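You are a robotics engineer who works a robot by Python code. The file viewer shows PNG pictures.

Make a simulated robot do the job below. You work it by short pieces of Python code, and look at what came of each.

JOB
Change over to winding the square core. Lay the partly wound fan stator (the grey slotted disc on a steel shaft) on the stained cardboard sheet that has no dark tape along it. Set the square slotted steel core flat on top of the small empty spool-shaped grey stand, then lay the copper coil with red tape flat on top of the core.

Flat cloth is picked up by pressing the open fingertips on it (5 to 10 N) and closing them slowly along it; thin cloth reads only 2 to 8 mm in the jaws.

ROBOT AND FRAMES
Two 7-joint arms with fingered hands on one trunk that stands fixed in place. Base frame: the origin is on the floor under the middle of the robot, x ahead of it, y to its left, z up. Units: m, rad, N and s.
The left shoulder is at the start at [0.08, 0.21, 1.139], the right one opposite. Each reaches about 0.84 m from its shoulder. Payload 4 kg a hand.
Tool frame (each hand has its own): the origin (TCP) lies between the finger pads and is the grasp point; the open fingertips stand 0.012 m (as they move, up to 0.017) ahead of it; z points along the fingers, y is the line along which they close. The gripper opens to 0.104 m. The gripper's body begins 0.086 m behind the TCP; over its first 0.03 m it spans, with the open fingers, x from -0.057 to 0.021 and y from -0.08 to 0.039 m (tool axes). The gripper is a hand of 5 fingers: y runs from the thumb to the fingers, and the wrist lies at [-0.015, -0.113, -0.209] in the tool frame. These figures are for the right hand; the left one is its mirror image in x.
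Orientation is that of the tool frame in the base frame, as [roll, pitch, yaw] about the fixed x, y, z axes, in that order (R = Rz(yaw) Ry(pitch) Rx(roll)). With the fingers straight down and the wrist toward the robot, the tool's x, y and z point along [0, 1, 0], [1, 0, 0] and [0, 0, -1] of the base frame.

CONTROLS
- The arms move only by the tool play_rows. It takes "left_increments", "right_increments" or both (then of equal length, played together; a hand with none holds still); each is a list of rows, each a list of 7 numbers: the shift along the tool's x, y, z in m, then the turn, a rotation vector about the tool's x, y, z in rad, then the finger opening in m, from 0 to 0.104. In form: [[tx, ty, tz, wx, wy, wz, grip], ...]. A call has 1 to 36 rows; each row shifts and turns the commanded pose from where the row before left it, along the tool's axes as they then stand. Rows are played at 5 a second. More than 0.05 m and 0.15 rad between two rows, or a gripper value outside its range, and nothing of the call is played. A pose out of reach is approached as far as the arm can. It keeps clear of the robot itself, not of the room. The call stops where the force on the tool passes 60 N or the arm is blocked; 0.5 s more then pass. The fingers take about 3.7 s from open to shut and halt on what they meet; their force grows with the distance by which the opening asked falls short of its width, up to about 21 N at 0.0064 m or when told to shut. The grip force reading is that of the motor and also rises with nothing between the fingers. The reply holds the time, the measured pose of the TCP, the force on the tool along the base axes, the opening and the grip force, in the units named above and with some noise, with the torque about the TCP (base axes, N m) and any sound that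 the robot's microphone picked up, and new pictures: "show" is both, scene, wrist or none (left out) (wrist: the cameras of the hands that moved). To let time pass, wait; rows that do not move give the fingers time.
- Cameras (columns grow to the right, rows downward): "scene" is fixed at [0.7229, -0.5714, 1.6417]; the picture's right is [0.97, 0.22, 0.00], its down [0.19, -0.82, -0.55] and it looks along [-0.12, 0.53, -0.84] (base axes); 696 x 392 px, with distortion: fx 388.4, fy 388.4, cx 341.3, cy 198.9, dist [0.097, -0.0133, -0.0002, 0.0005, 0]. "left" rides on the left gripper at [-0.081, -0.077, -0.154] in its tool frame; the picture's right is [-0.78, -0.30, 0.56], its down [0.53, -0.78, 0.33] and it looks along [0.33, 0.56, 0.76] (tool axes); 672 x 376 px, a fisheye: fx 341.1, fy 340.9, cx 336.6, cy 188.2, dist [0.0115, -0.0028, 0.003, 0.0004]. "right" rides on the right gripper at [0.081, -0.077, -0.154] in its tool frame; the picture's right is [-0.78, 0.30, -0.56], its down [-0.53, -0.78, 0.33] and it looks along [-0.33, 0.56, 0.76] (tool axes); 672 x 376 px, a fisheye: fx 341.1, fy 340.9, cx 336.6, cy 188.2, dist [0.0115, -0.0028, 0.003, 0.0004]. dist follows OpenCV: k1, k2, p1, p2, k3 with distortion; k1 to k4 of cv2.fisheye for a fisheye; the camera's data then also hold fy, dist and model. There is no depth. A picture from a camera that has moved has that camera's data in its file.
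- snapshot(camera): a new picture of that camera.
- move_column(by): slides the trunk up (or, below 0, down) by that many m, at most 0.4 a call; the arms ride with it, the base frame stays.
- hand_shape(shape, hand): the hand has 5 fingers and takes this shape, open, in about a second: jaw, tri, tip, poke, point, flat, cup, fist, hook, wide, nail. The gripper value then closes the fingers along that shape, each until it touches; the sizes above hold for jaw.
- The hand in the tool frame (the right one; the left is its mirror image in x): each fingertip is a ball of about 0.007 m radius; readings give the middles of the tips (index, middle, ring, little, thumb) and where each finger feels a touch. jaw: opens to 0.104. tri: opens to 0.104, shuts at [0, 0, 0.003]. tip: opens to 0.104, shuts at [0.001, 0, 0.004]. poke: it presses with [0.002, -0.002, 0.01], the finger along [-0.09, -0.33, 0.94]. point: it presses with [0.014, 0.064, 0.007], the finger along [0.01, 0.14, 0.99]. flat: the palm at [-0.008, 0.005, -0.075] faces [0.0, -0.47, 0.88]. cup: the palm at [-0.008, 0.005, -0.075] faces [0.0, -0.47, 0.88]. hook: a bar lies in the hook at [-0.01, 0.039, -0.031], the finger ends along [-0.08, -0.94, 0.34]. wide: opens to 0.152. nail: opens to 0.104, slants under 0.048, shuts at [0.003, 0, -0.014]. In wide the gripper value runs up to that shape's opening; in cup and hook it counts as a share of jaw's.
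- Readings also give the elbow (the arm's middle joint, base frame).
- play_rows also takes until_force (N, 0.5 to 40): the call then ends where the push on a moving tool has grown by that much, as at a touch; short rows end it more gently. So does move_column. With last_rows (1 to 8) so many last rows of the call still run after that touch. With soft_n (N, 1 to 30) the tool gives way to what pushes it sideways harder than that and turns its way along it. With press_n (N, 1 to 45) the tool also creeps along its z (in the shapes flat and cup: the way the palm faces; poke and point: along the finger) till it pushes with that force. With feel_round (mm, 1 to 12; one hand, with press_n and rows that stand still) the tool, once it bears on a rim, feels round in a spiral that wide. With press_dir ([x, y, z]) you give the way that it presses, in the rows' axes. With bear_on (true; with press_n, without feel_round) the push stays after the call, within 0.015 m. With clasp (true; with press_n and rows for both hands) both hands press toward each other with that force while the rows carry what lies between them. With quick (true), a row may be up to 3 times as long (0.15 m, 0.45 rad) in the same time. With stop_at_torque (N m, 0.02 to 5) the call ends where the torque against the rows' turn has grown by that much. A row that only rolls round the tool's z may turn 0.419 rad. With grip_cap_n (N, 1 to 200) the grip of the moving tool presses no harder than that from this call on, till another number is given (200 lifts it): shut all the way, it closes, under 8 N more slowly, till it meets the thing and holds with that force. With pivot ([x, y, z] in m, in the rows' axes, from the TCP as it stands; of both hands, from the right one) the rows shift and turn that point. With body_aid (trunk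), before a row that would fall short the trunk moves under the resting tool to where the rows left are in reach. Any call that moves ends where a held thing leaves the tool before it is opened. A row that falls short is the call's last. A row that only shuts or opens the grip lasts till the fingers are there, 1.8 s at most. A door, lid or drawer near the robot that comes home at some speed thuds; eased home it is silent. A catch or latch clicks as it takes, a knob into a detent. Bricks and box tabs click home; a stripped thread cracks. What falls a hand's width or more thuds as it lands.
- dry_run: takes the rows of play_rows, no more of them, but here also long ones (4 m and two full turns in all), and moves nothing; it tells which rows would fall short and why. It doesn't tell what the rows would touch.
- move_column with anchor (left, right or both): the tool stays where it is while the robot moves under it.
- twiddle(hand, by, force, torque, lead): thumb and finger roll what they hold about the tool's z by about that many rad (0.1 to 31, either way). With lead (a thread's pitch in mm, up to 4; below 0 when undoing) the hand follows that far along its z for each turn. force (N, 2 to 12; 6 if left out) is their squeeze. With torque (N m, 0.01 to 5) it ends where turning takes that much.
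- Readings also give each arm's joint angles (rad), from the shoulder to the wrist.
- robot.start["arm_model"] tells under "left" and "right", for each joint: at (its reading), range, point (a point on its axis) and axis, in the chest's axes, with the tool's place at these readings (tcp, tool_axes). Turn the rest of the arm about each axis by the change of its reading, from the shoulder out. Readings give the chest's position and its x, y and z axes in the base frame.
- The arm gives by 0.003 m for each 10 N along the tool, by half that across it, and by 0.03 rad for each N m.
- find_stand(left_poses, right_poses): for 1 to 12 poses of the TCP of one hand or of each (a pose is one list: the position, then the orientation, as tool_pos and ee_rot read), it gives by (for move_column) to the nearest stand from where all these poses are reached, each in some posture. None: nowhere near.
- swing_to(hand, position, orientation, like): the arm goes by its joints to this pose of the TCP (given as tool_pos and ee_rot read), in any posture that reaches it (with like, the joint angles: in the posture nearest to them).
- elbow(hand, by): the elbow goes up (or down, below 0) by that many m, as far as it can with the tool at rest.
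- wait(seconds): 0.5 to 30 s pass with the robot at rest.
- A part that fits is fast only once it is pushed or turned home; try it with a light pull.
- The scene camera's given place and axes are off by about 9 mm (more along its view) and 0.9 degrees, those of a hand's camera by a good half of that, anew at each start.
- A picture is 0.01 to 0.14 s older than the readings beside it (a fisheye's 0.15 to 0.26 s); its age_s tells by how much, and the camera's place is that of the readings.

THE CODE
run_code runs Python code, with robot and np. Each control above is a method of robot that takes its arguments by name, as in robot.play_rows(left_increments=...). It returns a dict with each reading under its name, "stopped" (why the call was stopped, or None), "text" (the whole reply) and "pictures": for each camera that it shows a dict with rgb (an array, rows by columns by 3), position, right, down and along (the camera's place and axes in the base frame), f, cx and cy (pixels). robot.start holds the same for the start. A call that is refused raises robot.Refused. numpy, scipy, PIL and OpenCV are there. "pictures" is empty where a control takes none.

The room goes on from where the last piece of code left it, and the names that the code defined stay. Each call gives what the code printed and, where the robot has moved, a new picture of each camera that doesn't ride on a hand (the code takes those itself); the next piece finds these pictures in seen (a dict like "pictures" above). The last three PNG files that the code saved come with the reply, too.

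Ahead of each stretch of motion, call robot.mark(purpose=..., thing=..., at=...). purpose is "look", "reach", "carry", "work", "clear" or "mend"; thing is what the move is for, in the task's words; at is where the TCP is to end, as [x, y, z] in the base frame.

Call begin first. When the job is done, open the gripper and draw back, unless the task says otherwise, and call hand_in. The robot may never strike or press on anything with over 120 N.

Request:
begin()

```text
The code runs in /workdir/runs/start0.
time_s: 0.0
left_tool_pos: [0.5075, 0.0647, 1.0405]
left_ee_rot: [-3.139, -0.002, 1.572]
left_force: [0.1, -0.9, 0.0]
left_wrist_torque: [0.0, 0.03, 0.03]
left_finger_gap: 0.1035
left_gripper_force: 0.1
left_shape: jaw
left_fingertips: [[-0.0058, 0.0583, 0.0023], [0.0113, 0.0587, 0.0034], [0.0277, 0.0593, 0.0002], [0.043, 0.0574, -0.0188], [0.0008, -0.059, 0.0024]]
left_joint angles: [-0.707, 1.077, 0.394, 1.747, -0.651, -2.014, -0.119]
left_elbow: [0.2693, 0.0371, 0.9792]
right_tool_pos: [0.4747, -0.3086, 1.0064]
right_ee_rot: [-3.139, 0.0, 1.573]
right_force: [0.0, -0.2, 0.0]
right_wrist_torque: [0.05, 0.01, 0.01]
right_finger_gap: 0.1038
right_gripper_force: 0.1
right_shape: jaw
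right_fingertips: [[0.0062, 0.0572, 0.0029], [-0.011, 0.0593, 0.0043], [-0.0279, 0.0593, -0.0005], [-0.0432, 0.0574, -0.019], [-0.0003, -0.0596, 0.0011]]
right_joint angles: [0.78, 0.939, -0.473, 1.923, 0.661, -2.014, 0.169]
right_elbow: [0.242, -0.379, 0.946]
trunk travel left (down, up): [-0.514, 0.326]
chest position: [0.0032, -0.0011, 1.139]
chest axes: [[1.0, 0.0, -0.0026], [0.0, 1.0, 0.0012], [0.0026, -0.0012, 1.0]]
at 0 s; pictures: scene
```

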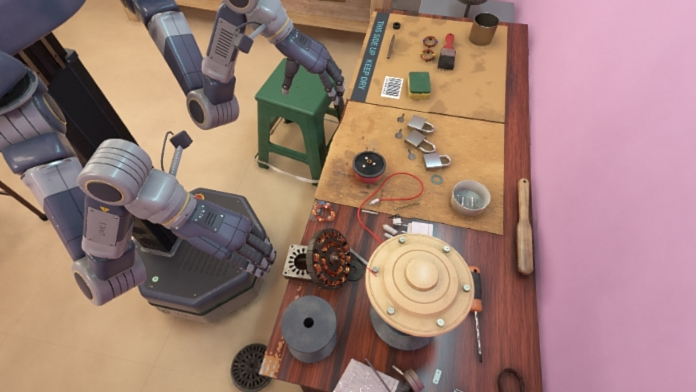

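```python
import cv2
from PIL import Image
print(robot.start.keys())
print(robot.start['arm_model'])
S = robot.snapshot(camera='scene')
print(S['text'])
sc = S['pictures']['scene']
print({k:v for k,v in sc.items() if k!='rgb'})
def save(rgb, name, box=None, scale=2):
    im = Image.fromarray(rgb)
    if box: im = im.crop(box)
    im = im.resize((int(im.width*scale), int(im.height*scale)), Image.BICUBIC)
    im.save(name)
save(sc['rgb'],'scene_zoom.png',(250,170,490,392),5)
L0 = robot.snapshot(camera='left')['pictures']['left']
R0 = robot.snapshot(camera='right')['pictures']['right']
save(L0['rgb'],'L0.png'); save(R0['rgb'],'R0.png')
for p in (L0,R0): print({k:v for k,v in p.items() if k!='rgb'})
```

```text
dict_keys(['stopped', 'text', 'time_s', 'left_tool_pos', 'left_ee_rot', 'left_force', 'left_wrist_torque', 'left_finger_gap', 'left_gripper_force', 'left_shape', 'left_fingertips', 'left_joint angles', 'left_elbow', 'right_tool_pos', 'right_ee_rot', 'right_force', 'right_wrist_torque', 'right_finger_gap', 'right_gripper_force', 'right_shape', 'right_fingertips', 'right_joint angles', 'right_elbow', 'trunk travel left (down, up)', 'chest position', 'chest axes', 'pictures', 'arm_model'])
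{'left': {'at': [-0.70633, 1.076, 0.39375, 1.74655, -0.65136, -2.01446, -0.11886], 'range': [[-1.8675, 1.8675], [-1.15192, 2.16421], [-2.56563, 2.56563], [0.03491, 2.56563], [-2.86234, 2.86234], [-2.00713, 2.00713], [-3.00197, 3.00197]], 'point': [[0.0769, 0.2114, 0.0701], [0.077, 0.2113, 0.0001], [0.1374, 0.1599, -0.0425], [0.2667, 0.0397, -0.158], [0.295, 0.0613, -0.0666], [0.3877, 0.0833, 0.1138], [0.4301, 0.0832, 0.0581]], 'axis': [[-0.0026, 0.0012, 1.0], [-0.649, -0.7608, -0.0008], [-0.6708, 0.5718, 0.4724], [-0.4617, -0.8204, 0.3373], [-0.4543, -0.108, -0.8843], [0.0947, -0.9929, 0.0726], [-0.6051, 0.0005, 0.7961]], 'slides': [False, False, False, False, False, False, False], 'tcp': [0.502, 0.0681, -0.095], 'tool_axes': [[-0.0002, 1.0, -0.0008], [1.0, 0.0002, 0.0041], [0.0041, -0.0008, -1.0]]}, 'right': {'at': [0.77964, 0.93969, -0.47246, 1.92353, 0.66131, -2.01324, 0.17], 'range': [[-1.8675, 1.8675], [-1.15192, 2.16421], [-2.56563, 2.56563], [0.03491, 2.56563], [-2.86234, 2.86234], [-2.00713, 2.00713], [-3.00197, 3.00197]], 'point': [[0.0768, -0.2086, 0.0705], [0.077, -0.2087, 0.0005], [0.1288, -0.2598, -0.0524], [0.2359, -0.3782, -0.1902], [0.2635, -0.3525, -0.0997], [0.3554, -0.321, 0.0797], [0.3977, -0.3211, 0.0239]], 'axis': [[0.0026, -0.0012, -1.0], [-0.703, -0.7112, -0.001], [0.5757, -0.5683, -0.5879], [-0.436, -0.8216, 0.3673], [0.4502, 0.1543, 0.8795], [0.1345, -0.9854, 0.104], [0.605, -0.0014, -0.7963]], 'slides': [False, False, False, False, False, False, False], 'tcp': [0.4697, -0.3064, -0.1291], 'tool_axes': [[0.0002, 1.0, -0.0017], [1.0, -0.0002, 0.0039], [0.0039, -0.0017, -1.0]]}}
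taken
{'position': array([ 0.7229, -0.5714,  1.6417]), 'right': array([0.975 , 0.2222, 0.    ]), 'down': array([ 0.1862, -0.817 , -0.5457]), 'along': array([-0.1213,  0.532 , -0.838 ]), 'f': 388.4, 'cx': 341.3, 'cy': 198.9, 'fy': 388.4, 'dist': array([ 0.097 , -0.0133, -0.0002,  0.0005,  0.    ]), 'model': 'radial', 'age_s': 0.136}
{'position': array([ 0.4313, -0.0155,  1.1938]), 'right': array([-0.2958, -0.7756, -0.5577]), 'down': array([-0.7781,  0.5343, -0.3303]), 'along': array([ 0.5541,  0.3362, -0.7615]), 'f': 341.1, 'cx': 336.6, 'cy': 188.2, 'fy': 340.9, 'dist': array([ 0.0115, -0.0028,  0.003 ,  0.0004]), 'model': 'fisheye', 'age_s': 0.216}
{'position': array([ 0.3979, -0.2269,  1.1608]), 'right': array([ 0.2975, -0.7768,  0.5552]), 'down': array([-0.7776, -0.5344, -0.3311]), 'along': array([ 0.5539, -0.3332, -0.763 ]), 'f': 341.1, 'cx': 336.6, 'cy': 188.2, 'fy': 340.9, 'dist': array([ 0.0115, -0.0028,  0.003 ,  0.0004]), 'model': 'fisheye', 'age_s': 0.175}
at 0 s; pictures: scene_zoom.png, L0.png, R0.png
```

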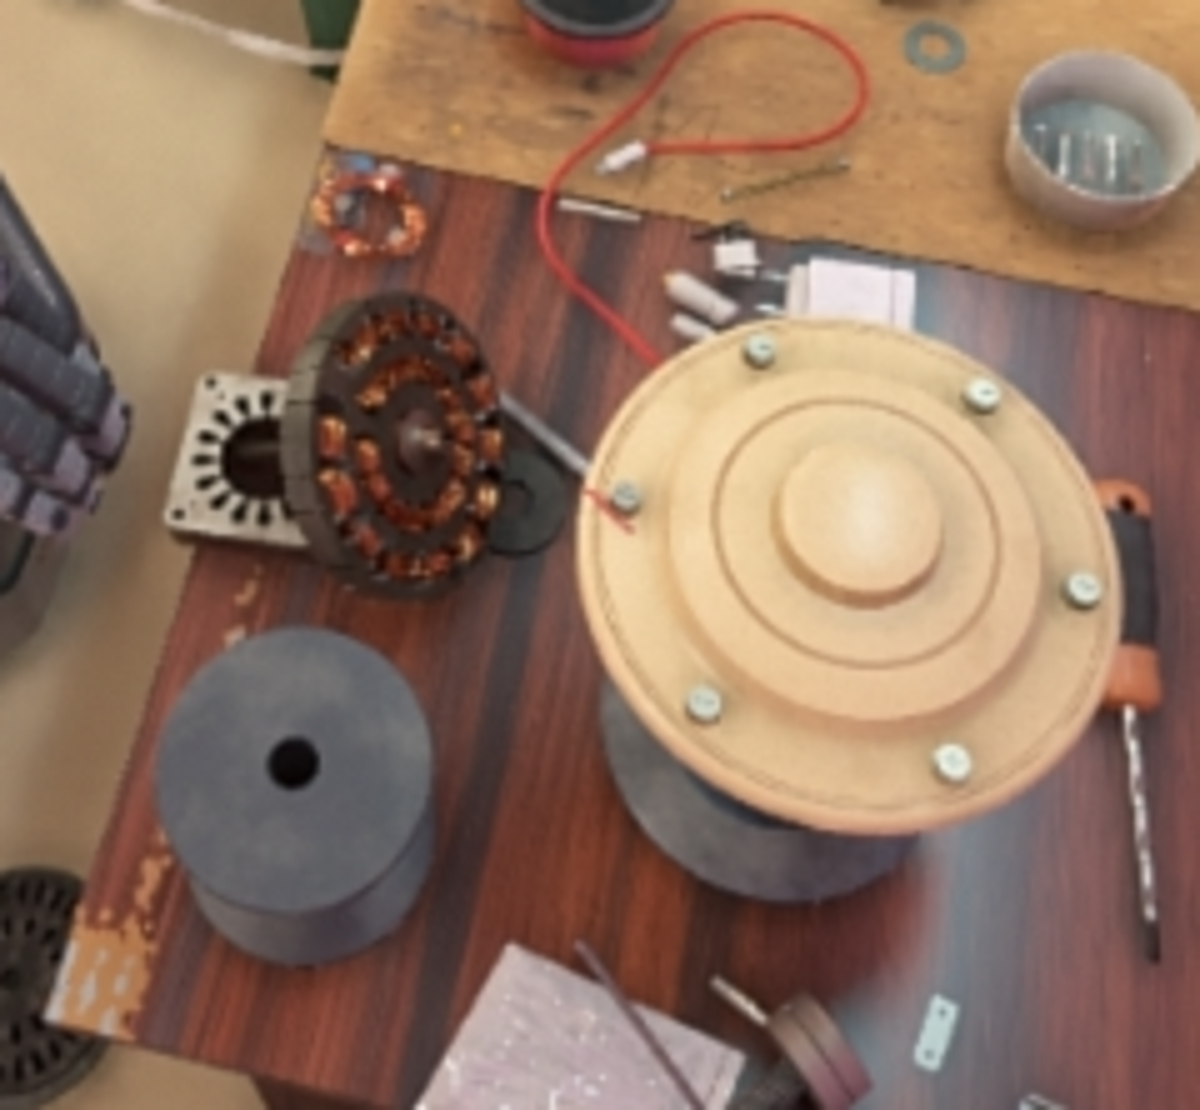

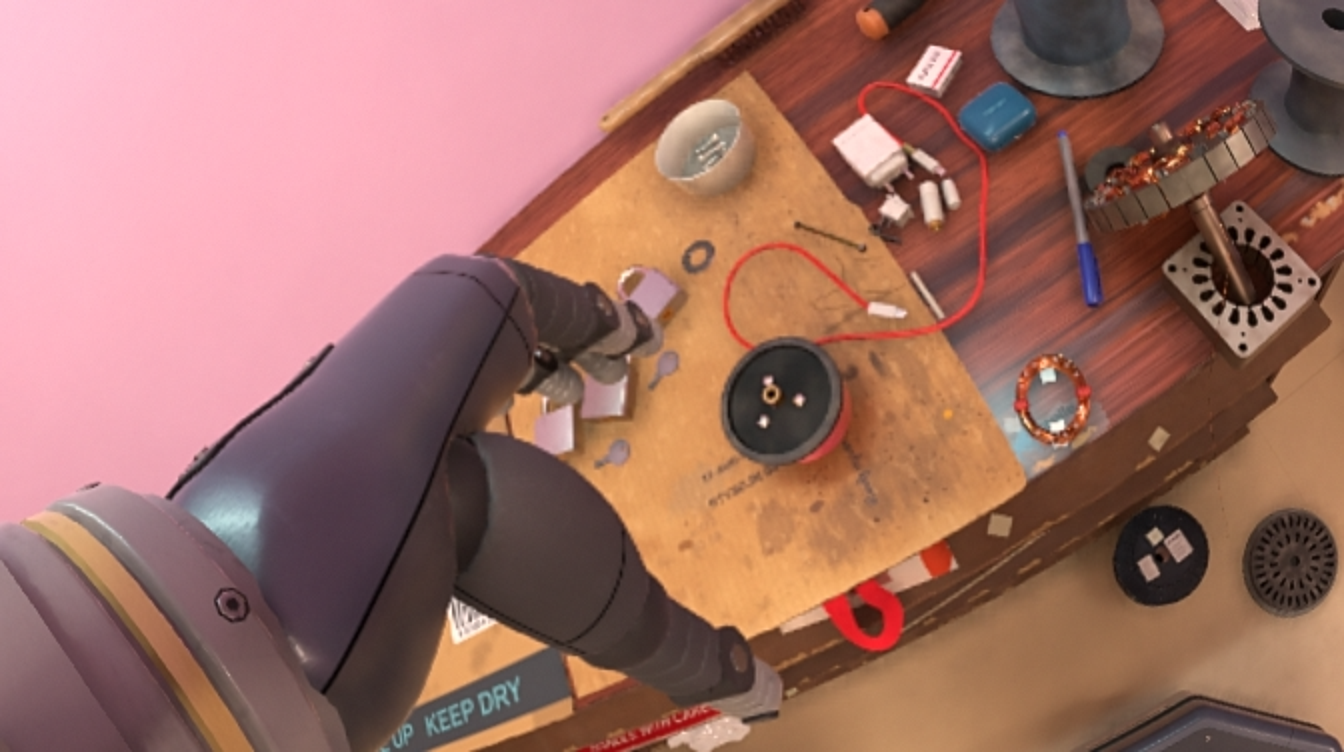

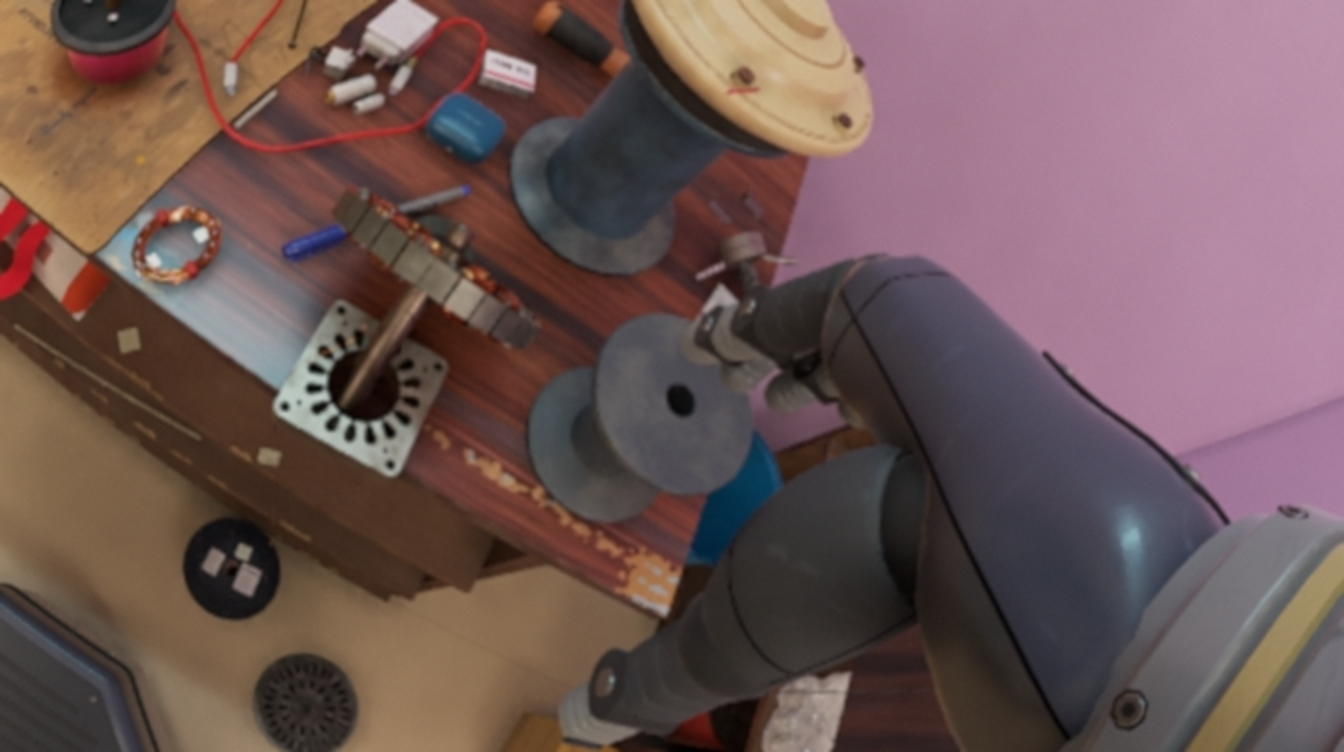

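```python
def ray(cam, uv):
    uv=np.array(uv,float).reshape(1,1,2)
    K=np.array([[cam['f'],0,cam['cx']],[0,cam['fy'],cam['cy']],[0,0,1]])
    if cam['model']=='fisheye':
        n=cv2.fisheye.undistortPoints(uv,K,np.array(cam['dist'],float).reshape(4,1))[0,0]
    else:
        n=cv2.undistortPoints(uv,K,np.array(cam['dist'],float))[0,0]
    d=n[0]*np.array(cam['right'])+n[1]*np.array(cam['down'])+np.array(cam['along'])
    return np.array(cam['position'],float), d/np.linalg.norm(d)
def proj(cam,P):
    P=np.atleast_2d(np.array(P,float))
    Rm=np.array([cam['right'],cam['down'],cam['along']])
    Q=(P-np.array(cam['position']))@Rm.T
    if cam['model']=='fisheye':
        r=np.hypot(Q[:,0],Q[:,1]); th=np.arctan2(r,Q[:,2]); k=cam['dist']
        td=th*(1+k[0]*th**2+k[1]*th**4+k[2]*th**6+k[3]*th**8)
        x=Q[:,0]/np.maximum(r,1e-9)*td; y=Q[:,1]/np.maximum(r,1e-9)*td
    else:
        x=Q[:,0]/Q[:,2]; y=Q[:,1]/Q[:,2]; k=cam['dist']; r2=x*x+y*y
        s=1+k[0]*r2+k[1]*r2**2+k[4]*r2**3
        x,y=x*s+2*k[2]*x*y+k[3]*(r2+2*x*x), y*s+k[2]*(r2+2*y*y)+2*k[3]*x*y
    return np.stack([cam['f']*x+cam['cx'],cam['fy']*y+cam['cy']],1)
def tri(obs):
    A=np.zeros((3,3)); b=np.zeros(3)
    rs=[ray(c,uv) for c,uv in obs]
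    for o,d in rs:
        M=np.eye(3)-np.outer(d,d); A+=M; b+=M@o
    P=np.linalg.solve(A,b)
    return P,[round(float(np.linalg.norm(np.cross(P-o,d))),4) for o,d in rs]
def onz(cam,uv,z):
    o,d=ray(cam,uv); return o+d*(z-o[2])/d[2]
from PIL import ImageDraw
def zoom(cam,name,box,scale=6,pts=None,grid=10,lines=None):
    im=Image.fromarray(cam['rgb']).crop(box)
    im=im.resize((im.width*scale,im.height*scale),Image.BICUBIC)
    d=ImageDraw.Draw(im)
    f=lambda u,v:((u-box[0]+0.5)*scale,(v-box[1]+0.5)*scale)
    if grid:
        for u in range((box[0]//grid+1)*grid,box[2],grid):
            x=f(u,0)[0]; d.line([(x,0),(x,8)],fill=(255,255,0)); d.text((x-8,10),str(u),fill=(255,255,0))
            for v in range((box[1]//grid+1)*grid,box[3],grid):
                x,y=f(u,v); d.ellipse([x-1,y-1,x+1,y+1],fill=(0,255,255))
        for v in range((box[1]//grid+1)*grid,box[3],grid):
            y=f(0,v)[1]; d.line([(0,y),(8,y)],fill=(255,255,0)); d.text((10,y-5),str(v),fill=(255,255,0))
    if pts is not None:
        for u,v in proj(cam,pts):
            x,y=f(u,v); d.ellipse([x-2,y-2,x+2,y+2],fill=(0,255,0))
    if lines is not None:
        for ln in lines:
            d.line([f(u,v) for u,v in proj(cam,ln)],fill=(0,255,0))
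    im.save(name)
def avgsnap(c,n=6):
    ps=[robot.snapshot(camera=c)['pictures'][c] for i in range(n)]
    p=dict(ps[0]); p['rgb']=np.mean([q['rgb'].astype(float) for q in ps],0).round().astype(np.uint8)
    for k in ('position','right','down','along'): p[k]=np.mean([q[k] for q in ps],0)
    return p
sc=avgsnap('scene'); L0=avgsnap('left'); R0=avgsnap('right')
zoom(sc,'a.png',(270,190,380,300),10)
zoom(L0,'b.png',(490,30,672,235),6)
zoom(R0,'c.png',(120,80,290,250),7)
```

```text
at 0 s; pictures: a.png, b.png, c.png
```

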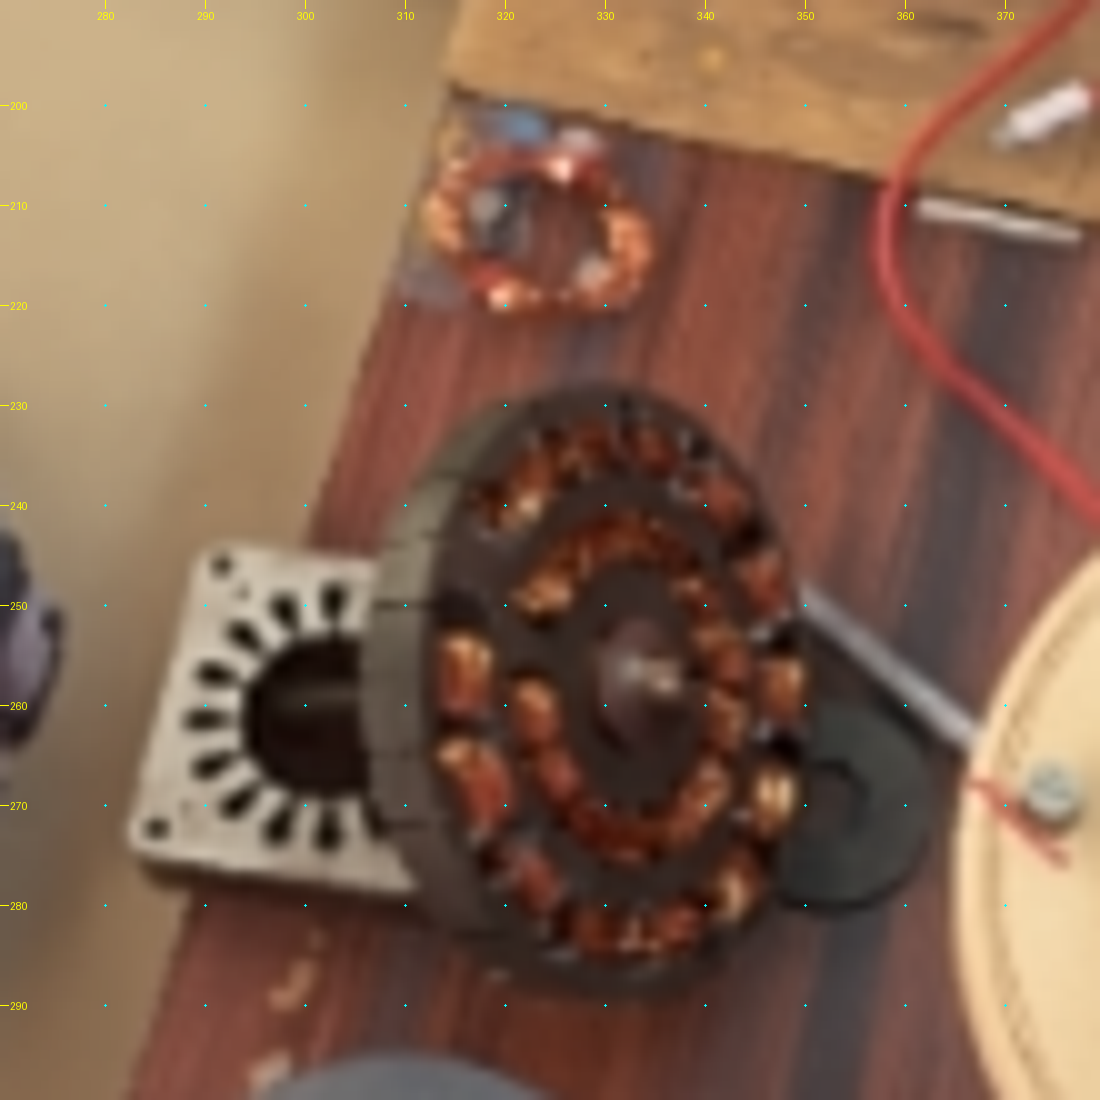

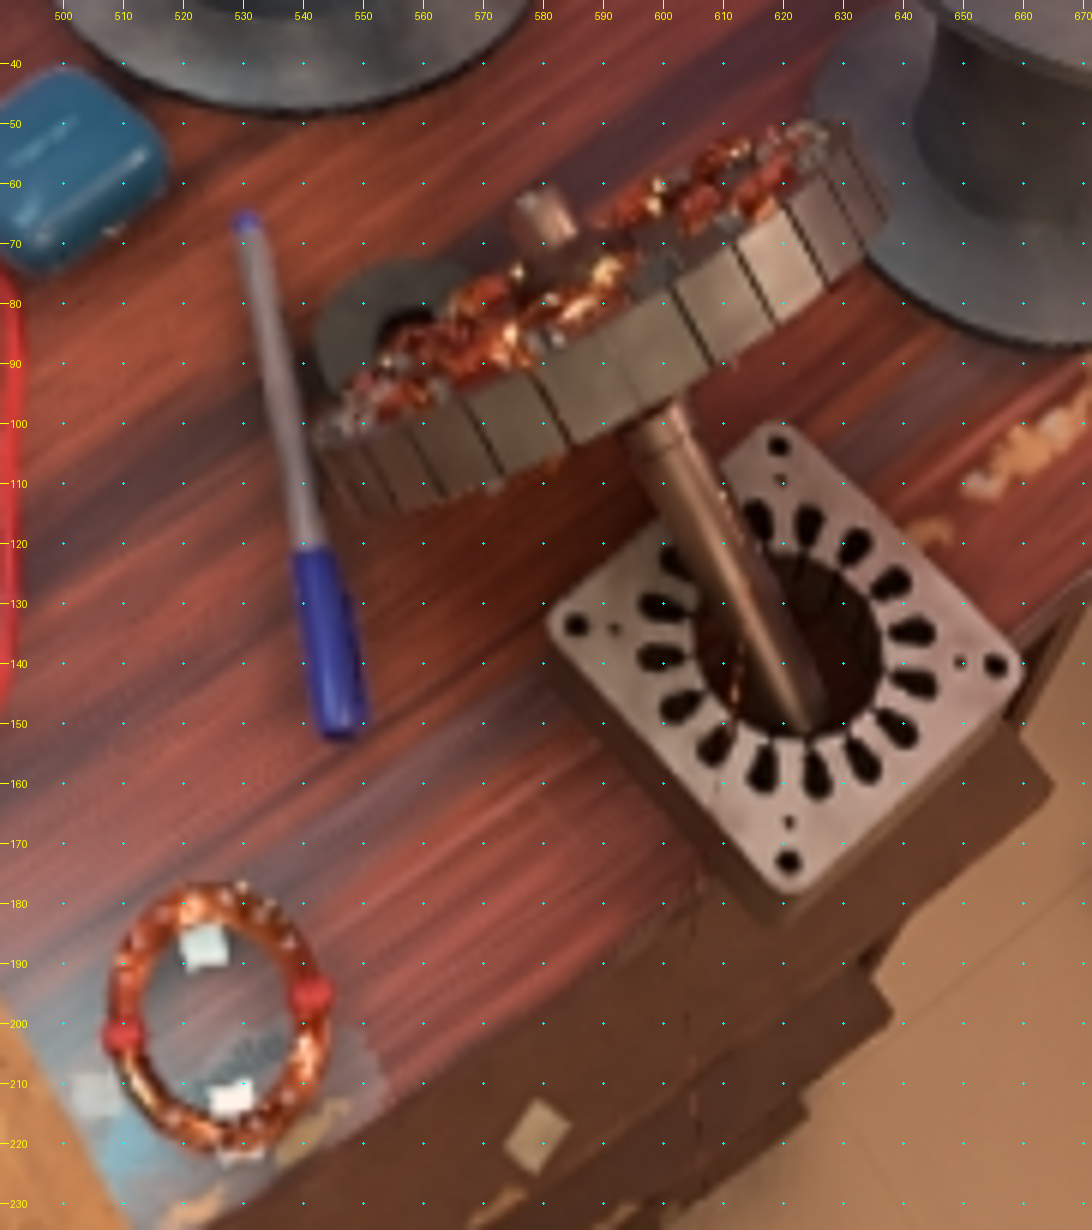

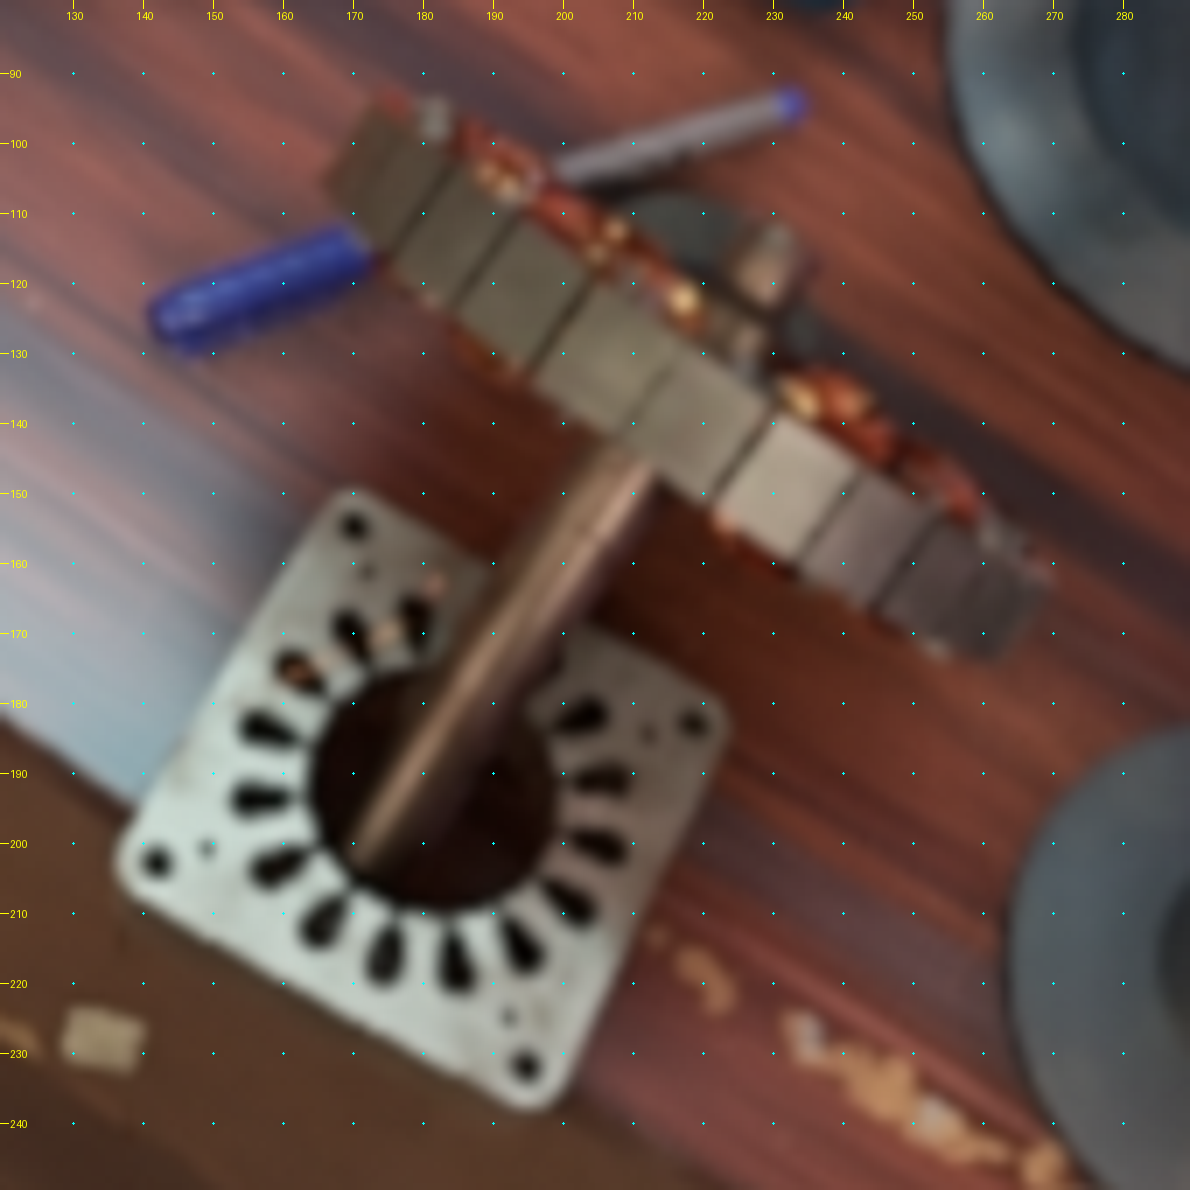

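```python
zoom(sc,'a.png',(305,90,515,245),6)
zoom(L0,'b.png',(280,30,540,340),4)
zoom(R0,'c.png',(0,0,280,190),5)
```

```text
at 0 s; pictures: a.png, b.png, c.png
```

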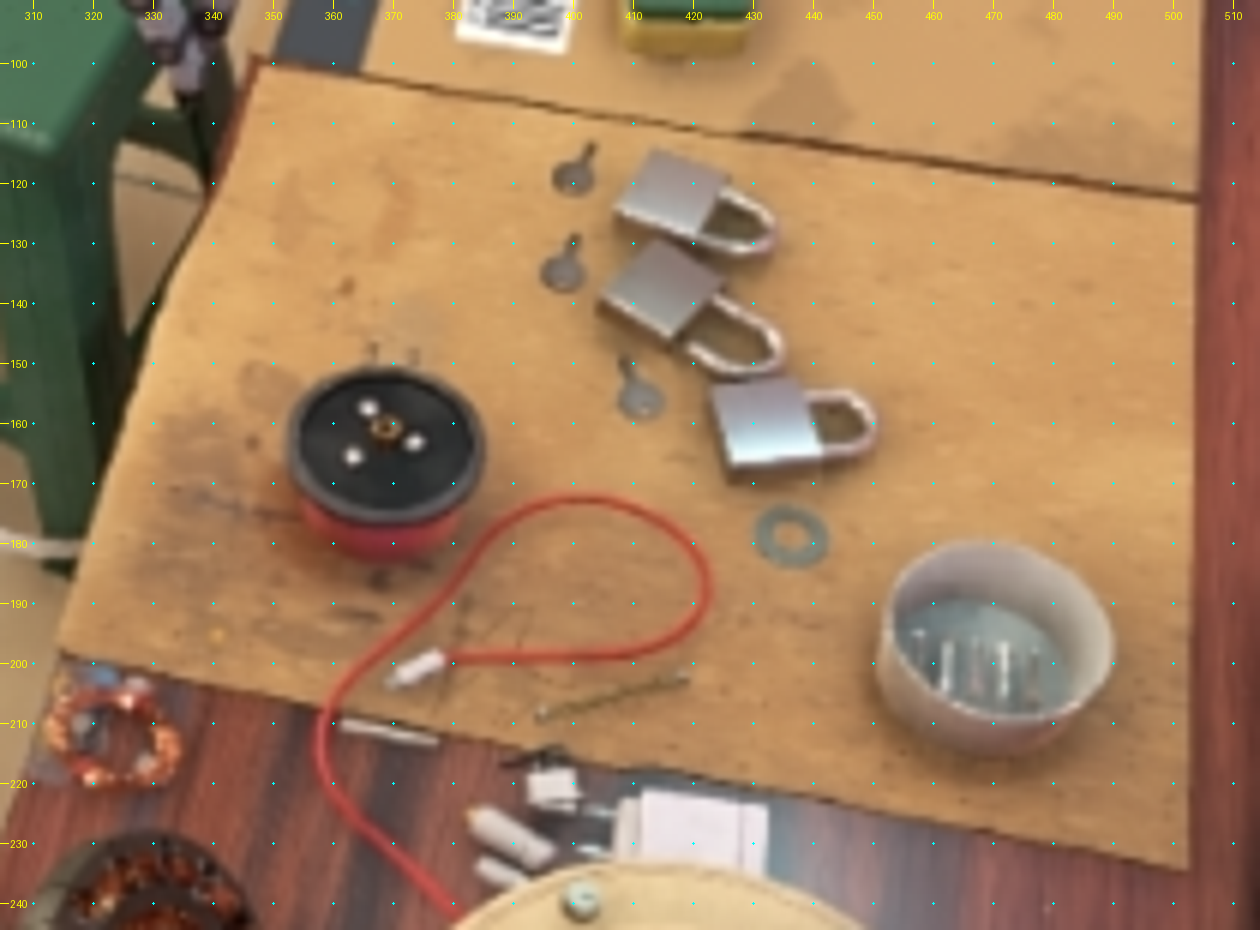

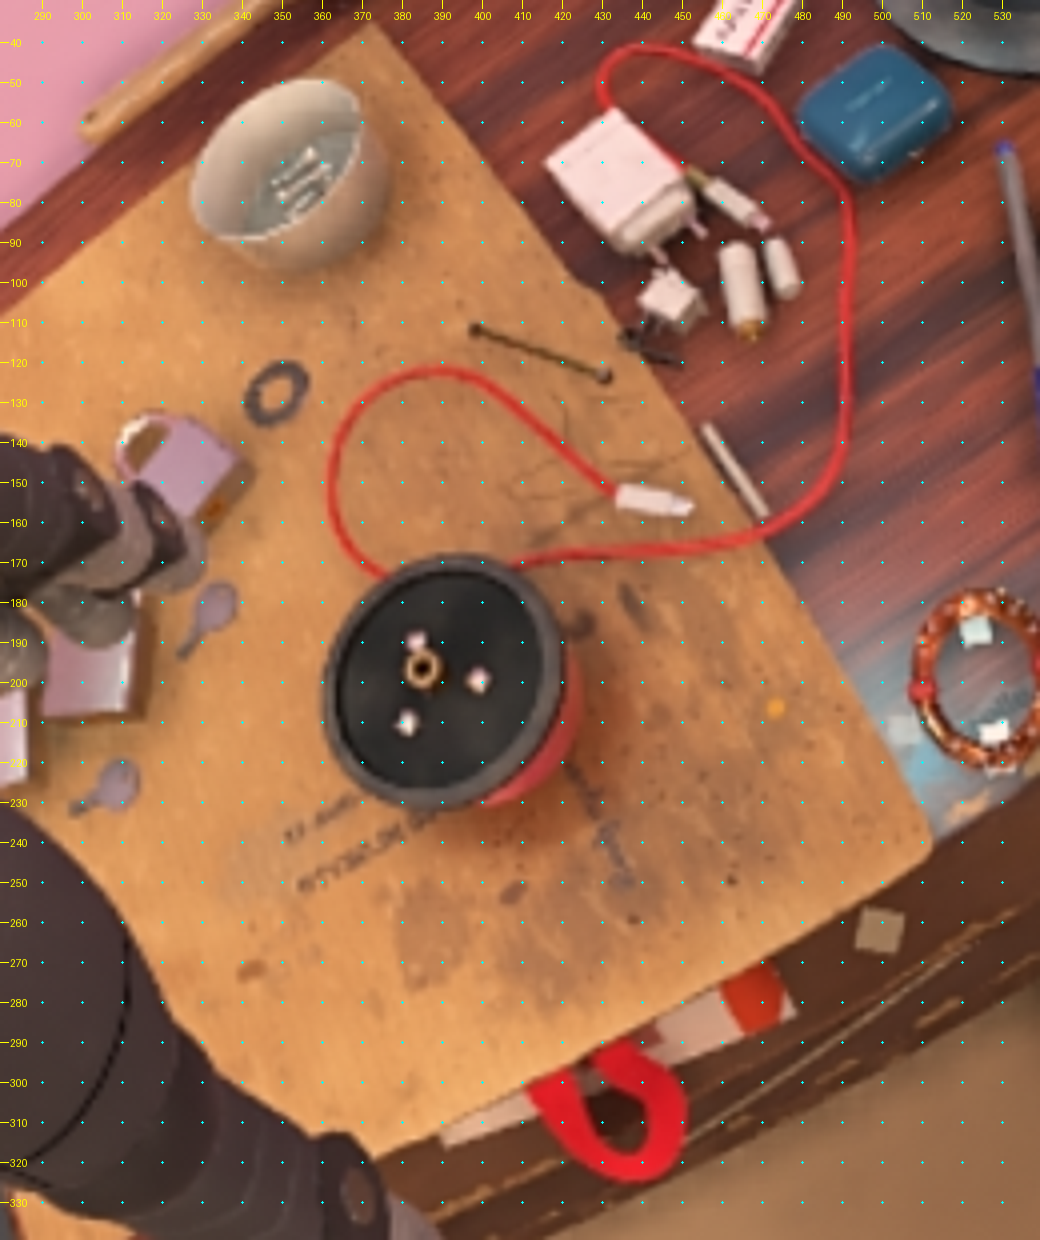

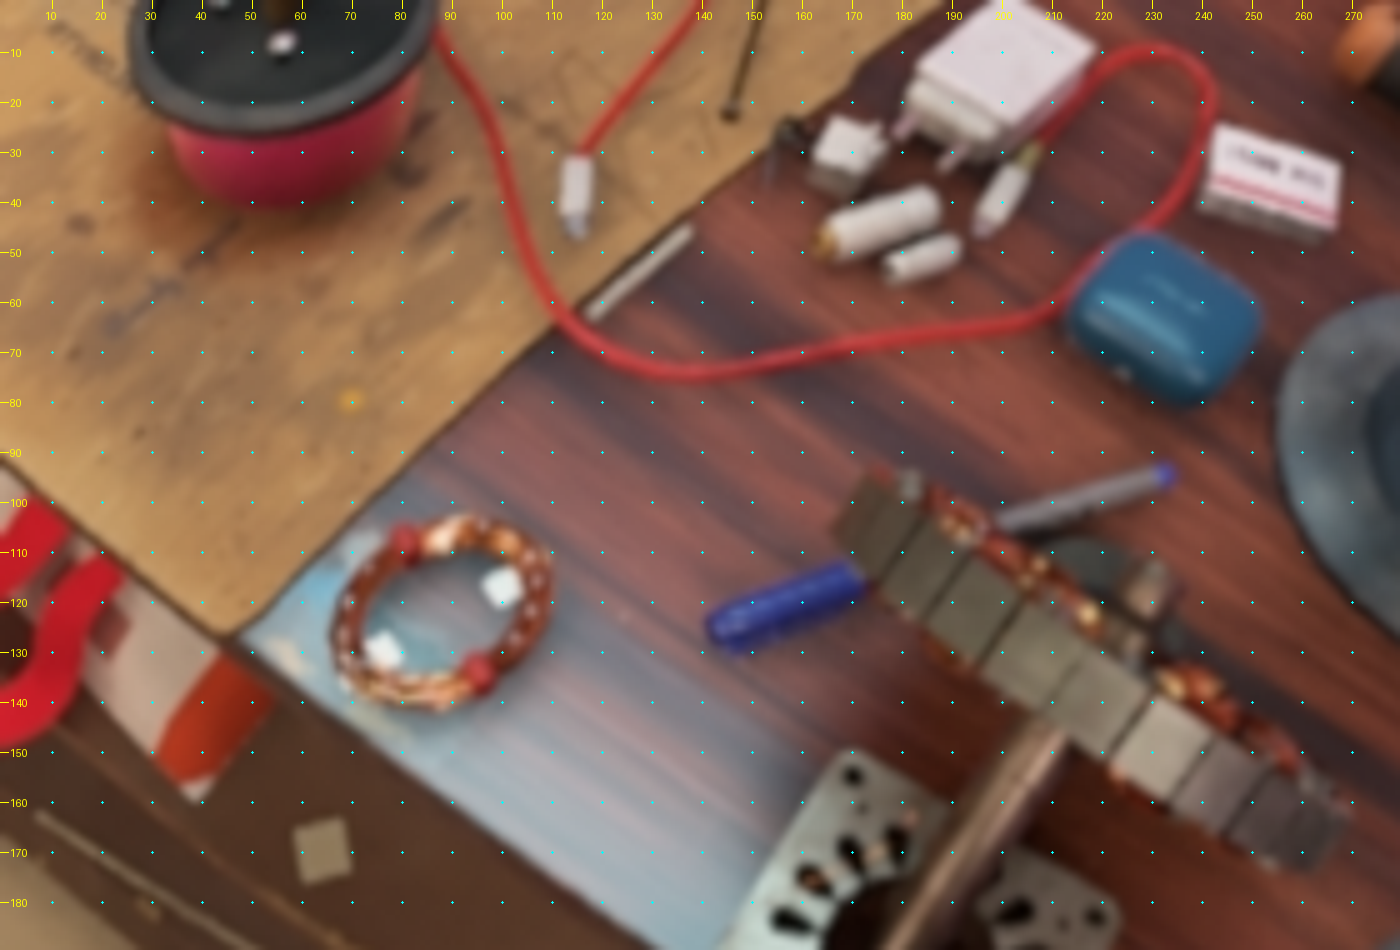

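```python
from scipy.spatial.transform import Rotation as Rot
from scipy.optimize import least_squares
cams={'sc':('scene',sc),'L0':('left',L0),'R0':('right',R0)}
corr={
'coreNL':{'sc':(291.6,246),'L0':(620.9,173),'R0':(141.8,202.8)},
'coreNR':{'sc':(285,272.2),'L0':(655.4,140.3),'R0':(194.6,231.8)},
'coreFL':{'L0':(585.4,133.6),'R0':(169.8,154.6)},
'coreFR':{'L0':(619.2,103.6),'R0':(218.5,183)},
'pentip':{'L0':(530.5,66.3),'R0':(232.6,94.4)},
'shafttop':{'sc':(336,257.5),'L0':(578,63),'R0':(231,113.5)},
't_yellow':{'sc':(340.6,195.4),'L0':(473.3,206.2),'R0':(70,79.5)},
'standhole':{'sc':(308.2,322),'L0':(667.5,9),'R0':(340,199.7)},
't_corner':{'sc':(314,198),'L0':(512.5,241.5),'R0':(45,127)},
't_screwA':{'sc':(394.7,208.3),'L0':(430.3,123.2),'R0':(145.7,22.2)},
't_screwB':{'sc':(418.3,202.5),'L0':(398,111.7)},
't_washer':{'sc':(436.3,178.9),'L0':(348.6,127.7)},
't_key1':{'sc':(411.1,155.8),'L0':(333.4,180.8)},
't_key2':{'sc':(398.3,134.8),'L0':(309,225.6)},
't_spot':{'sc':(362.3,137.2),'L0':(342,272)},
't_farcorner':{'sc':(502.5,234.3),'L0':(372,35)},
'potscrew':{'sc':(363.3,165.4),'L0':(399,199.3),'R0':(56,8)},
'potscrew2':{'sc':(365.9,157.4),'L0':(381.3,210)},
'rodA':{'sc':(361.5,210),'L0':(470.8,158.3),'R0':(117.5,62.6)},
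'rodB':{'sc':(377.3,213),'L0':(455.6,135.8),'R0':(137.5,45.3)},
'tapeL':{'L0':(510,201.8),'R0':(80.6,107.8)},
'tapeR':{'L0':(541.4,195.2),'R0':(95.2,134.5)},
'w1':{'sc':(328.7,216.7),'L0':(523.3,187.3),'R0':(100,117)},
'w2':{'sc':(318.2,210),'L0':(528,212.3),'R0':(76.2,129.7)},
'sticker':{'L0':(499.3,262),'R0':(0,0)},
'sticker2':{'L0':(579,218.7),'R0':(64,169.7)},
}
del corr['sticker']
for k,v in corr.items():
    P,e=tri([(cams[c][1],uv) for c,uv in v.items()]); print(k,P.round(4),e)
def adj(cam,x):
    c=dict(cam); Rm=np.array([cam['right'],cam['down'],cam['along']]).T
    u,_,vt=np.linalg.svd(Rm); Rm=u@vt
    c['position']=np.array(cam['position'])+Rm@x[:3]
    R2=Rm@Rot.from_rotvec(x[3:]).as_matrix()
    c['right'],c['down'],c['along']=R2.T
    return c
mounts=['scene','left','right']
def bundle(cams,corr,extra=None):
    names=list(corr)
    P0=[tri([(cams[c][1],uv) for c,uv in corr[k].items()])[0] for k in names]
    def res(x):
        off={m:x[6*i:6*i+6] for i,m in enumerate(mounts)}
        cs={k:adj(c,off[m]) for k,(m,c) in cams.items()}
        Ps=dict(zip(names,x[19:].reshape(-1,3)))
        r=[off['scene']/np.array([.004,.004,.007,.009,.009,.009]),off['left']/np.array([.0025,.0025,.004,.005,.005,.005]),off['right']/np.array([.0025,.0025,.004,.005,.005,.005])]
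        for k in names:
            for c,uv in corr[k].items():
                r.append((proj(cs[c],Ps[k])[0]-uv)/0.4)
            if k.startswith('t_'): r.append([(Ps[k][2]-x[18])/0.0012])
        if extra: r.append(extra(Ps,x[18]))
        return np.concatenate(r)
    s=least_squares(res,np.r_[np.zeros(18),0.78,np.ravel(P0)],loss='soft_l1',x_scale=0.01)
    x=s.x
    cov=np.linalg.inv(s.jac.T@s.jac)
    print('cost',s.cost,'card z',x[18],'sd',np.sqrt(np.diag(cov))[18:22])
    return {m:x[6*i:6*i+6] for i,m in enumerate(mounts)},dict(zip(names,x[19:].reshape(-1,3)))
OFF,PT=bundle(cams,corr)
for m in OFF: print(m,OFF[m].round(4))
C={k:adj(c,OFF[m]) for k,(m,c) in cams.items()}
for k in PT: print(k,PT[k].round(4),[np.round(proj(C[c],PT[k])[0]-uv,1).tolist() for c,uv in corr[k].items()])
```

```text
coreNL [ 0.5115 -0.1819  0.7768] [0.0031, 0.0054, 0.0036]
coreNR [ 0.5165 -0.2506  0.7758] [0.0031, 0.0057, 0.0034]
coreFL [ 0.5813 -0.1757  0.7775] [0.0037, 0.0037]
coreFR [ 0.5877 -0.2458  0.7734] [0.0038, 0.0038]
pentip [ 0.7275 -0.1925  0.7577] [0.0027, 0.0027]
shafttop [ 0.6343 -0.2127  0.8389] [0.0061, 0.0055, 0.0014]
t_yellow [5.916e-01 6.000e-04 7.623e-01] [0.0026, 0.0032, 0.0033]
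standhole [ 0.6127 -0.3698  0.8532] [0.0033, 0.0055, 0.0023]
t_corner [ 0.5227 -0.0204  0.7586] [0.0035, 0.0046, 0.0048]
t_screwA [ 0.7408 -0.0108  0.7649] [0.0014, 0.0027, 0.0022]
t_screwB [0.7996 0.0214 0.7645] [0.0014, 0.0014]
t_washer [0.8385 0.1109 0.7626] [0.0008, 0.0008]
t_key1 [0.7595 0.1744 0.7654] [0.0001, 0.0001]
t_key2 [0.7116 0.2456 0.7658] [0.0005, 0.0005]
t_spot [0.6086 0.2135 0.7661] [0.0003, 0.0003]
t_farcorner [ 1.0161 -0.0224  0.7589] [0.0021, 0.0021]
potscrew [0.6363 0.0766 0.8114] [0.002, 0.0018, 0.0027]
potscrew2 [0.6385 0.1038 0.8111] [0.0007, 0.0007]
rodA [ 0.6557 -0.0311  0.7595] [0.0023, 0.0023, 0.0028]
rodB [ 0.6988 -0.0319  0.761 ] [0.0024, 0.003, 0.0023]
tapeL [ 0.5667 -0.0428  0.7701] [0.0033, 0.0033]
tapeR [ 0.5515 -0.0815  0.7673] [0.0038, 0.0038]
w1 [ 0.5763 -0.0694  0.7583] [0.0031, 0.0041, 0.0034]
w2 [ 0.544  -0.0564  0.7595] [0.0028, 0.0044, 0.004]
sticker2 [ 0.4877 -0.0952  0.8125] [0.0083, 0.0083]
cost 37.02008997807971 card z 0.7587966344283598 sd [0.00716093 0.00354307 0.00234696 0.00674291]
scene [ 0.0027 -0.0023  0.0022 -0.0028 -0.0009  0.0053]
left [-0.0001  0.0005 -0.0056 -0.0011  0.0021  0.0101]
right [ 0.0002  0.0006  0.0069  0.0022  0.0007 -0.0007]
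coreNL [ 0.5107 -0.1835  0.7773] [[-0.0, 0.0], [-0.1, -0.1], [-0.1, 0.1]]
coreNR [ 0.5152 -0.2517  0.7775] [[0.0, -0.1], [-0.1, -0.1], [-0.0, 0.2]]
coreFL [ 0.579  -0.1787  0.7779] [[0.0, 0.0], [0.0, -0.0]]
coreFR [ 0.5835 -0.2473  0.7776] [[0.0, 0.1], [0.0, -0.0]]
pentip [ 0.7227 -0.1952  0.7602] [[0.1, 0.2], [0.2, -0.1]]
shafttop [ 0.6345 -0.2142  0.8384] [[1.7, -0.6], [0.1, -0.1], [-0.0, 0.3]]
t_yellow [ 5.924e-01 -2.000e-04  7.585e-01] [[-0.1, -0.0], [-0.1, -0.3], [-0.2, 0.1]]
standhole [ 0.6101 -0.3701  0.8546] [[-0.1, 0.0], [0.0, -0.0], [-0.0, -0.0]]
t_corner [ 0.5226 -0.0213  0.7567] [[-0.2, -0.6], [0.2, 0.0], [0.1, -0.2]]
t_screwA [ 0.7427 -0.0124  0.7601] [[0.2, 0.7], [0.1, 0.6], [0.1, -0.2]]
t_screwB [0.8011 0.0206 0.7598] [[0.1, 0.3], [-0.0, 0.2]]
t_washer [0.8403 0.1105 0.7588] [[0.0, -0.0], [0.0, 0.0]]
t_key1 [0.7622 0.1764 0.7592] [[0.0, 0.3], [-0.1, 0.1]]
t_key2 [0.7145 0.2498 0.7589] [[0.0, 0.1], [-0.0, 0.0]]
t_spot [0.6099 0.2191 0.7585] [[-0.1, -0.2], [0.0, -0.1]]
t_farcorner [ 1.0155 -0.0256  0.758 ] [[0.0, -0.3], [0.1, -0.2]]
potscrew [0.6385 0.077  0.806 ] [[0.0, 0.1], [-0.1, -0.2], [-0.2, 0.1]]
potscrew2 [0.6397 0.106  0.8052] [[-0.2, 0.2], [-0.1, -0.0]]
rodA [ 0.6561 -0.0329  0.757 ] [[-0.3, -0.0], [-0.4, -0.3], [-0.1, 0.3]]
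rodB [ 0.6996 -0.0337  0.758 ] [[0.1, 0.1], [0.1, 0.1], [-0.0, -0.2]]
tapeL [ 0.5675 -0.0448  0.7638] [[-0.1, -0.1], [-0.1, 0.1]]
tapeR [ 0.5514 -0.0841  0.7625] [[0.0, 0.0], [0.0, -0.0]]
w1 [ 0.5764 -0.0709  0.7561] [[0.0, -0.1], [-0.0, -0.1], [-0.1, 0.1]]
w2 [ 0.544  -0.0577  0.7569] [[-0.1, 0.0], [-0.0, 0.1], [0.1, -0.0]]
sticker2 [ 0.4853 -0.0955  0.801 ] [[0.2, 7.4], [0.5, -0.4]]
at 0 s; pictures: none, as the robot has not moved
```

```python
del corr['sticker2']
corr['sticker']={'L0':(499.3,262),'R0':(64,169.7)}
corr['shafttop']={'L0':(578,63),'R0':(231,113.5)}
corr['floordisc']={'sc':(251.3,364.3),'L0':(647.5,280.5),'R0':(151.5,352.5)}
OFF,PT=bundle(cams,corr)
for m in OFF: print(m,OFF[m].round(4))
C={k:adj(c,OFF[m]) for k,(m,c) in cams.items()}
for k in PT: print(k,PT[k].round(4),[np.round(proj(C[c],PT[k])[0]-uv,1).tolist() for c,uv in corr[k].items()])
zoom(C['sc'],'a.png',(220,280,380,392),7)
zoom(C['L0'],'b.png',(540,230,672,330),8)
zoom(C['R0'],'c.png',(80,140,400,376),4)
```

```text
cost 17.780829183057776 card z 0.7598139607991172 sd [0.00590725 0.00304637 0.00249684 0.00551784]
scene [ 0.0007  0.0013  0.0013  0.0011 -0.0003  0.0029]
left [-0.0001  0.0005 -0.0083 -0.003   0.0011  0.0072]
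right [-0.0004 -0.0007  0.0021  0.0001  0.0082 -0.0062]
coreNL [ 0.5097 -0.1842  0.7788] [[-0.1, -0.1], [-0.1, 0.1], [0.2, 0.0]]
coreNR [ 0.5146 -0.2527  0.7787] [[-0.0, -0.1], [-0.1, -0.0], [0.1, 0.1]]
coreFL [ 0.5781 -0.1793  0.7796] [[0.0, 0.1], [0.1, -0.1]]
coreFR [ 0.5831 -0.2482  0.7788] [[0.0, 0.0], [0.0, -0.0]]
pentip [ 0.723  -0.1958  0.761 ] [[0.0, 0.0], [0.0, -0.0]]
shafttop [ 0.6336 -0.2141  0.841 ] [[-0.1, -0.3], [-0.2, 0.2]]
t_yellow [ 5.911e-01 -7.000e-04  7.594e-01] [[-0.1, -0.0], [-0.0, -0.2], [-0.2, 0.0]]
standhole [ 0.6103 -0.3713  0.8566] [[0.2, 0.0], [0.1, -0.4], [-0.4, 0.1]]
t_corner [ 0.5212 -0.022   0.7578] [[-0.3, -0.6], [0.2, 0.1], [0.2, -0.3]]
t_screwA [ 0.7419 -0.0125  0.761 ] [[0.3, 0.7], [0.2, 0.5], [0.0, -0.3]]
t_screwB [0.8   0.021 0.761] [[0.2, 0.2], [0.0, 0.2]]
t_washer [0.8391 0.1112 0.7599] [[0.1, -0.1], [0.1, 0.0]]
t_key1 [0.7607 0.177  0.7602] [[0.0, 0.3], [-0.1, 0.1]]
t_key2 [0.7127 0.2505 0.7599] [[-0.0, 0.1], [-0.1, 0.0]]
t_spot [0.608  0.2193 0.7594] [[-0.2, -0.1], [-0.0, -0.1]]
t_farcorner [ 1.0145 -0.0247  0.7593] [[0.1, -0.5], [0.2, -0.1]]
potscrew [0.6372 0.077  0.8064] [[0.1, 0.2], [0.0, -0.1], [-0.2, -0.1]]
potscrew2 [0.6383 0.106  0.8063] [[-0.1, 0.2], [-0.1, -0.0]]
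rodA [ 0.655  -0.0332  0.7579] [[-0.2, 0.0], [-0.3, -0.3], [-0.1, 0.3]]
rodB [ 0.6987 -0.0339  0.759 ] [[0.2, 0.1], [0.2, 0.1], [-0.1, -0.2]]
tapeL [ 0.5662 -0.0453  0.7651] [[-0.0, -0.1], [-0.0, 0.0]]
tapeR [ 0.5501 -0.0847  0.7641] [[0.0, 0.1], [0.1, -0.1]]
w1 [ 0.5752 -0.0715  0.7572] [[0.0, -0.1], [-0.0, -0.0], [0.0, 0.1]]
w2 [ 0.5428 -0.0584  0.758 ] [[-0.2, -0.0], [-0.0, 0.2], [0.2, -0.1]]
sticker [0.5568 0.0201 0.4885] [[0.0, 0.1], [0.1, -0.0]]
floordisc [ 0.3188 -0.3554  0.024 ] [[0.1, -0.2], [-0.4, -0.0], [0.4, 0.5]]
at 0 s; pictures: a.png, b.png, c.png
```

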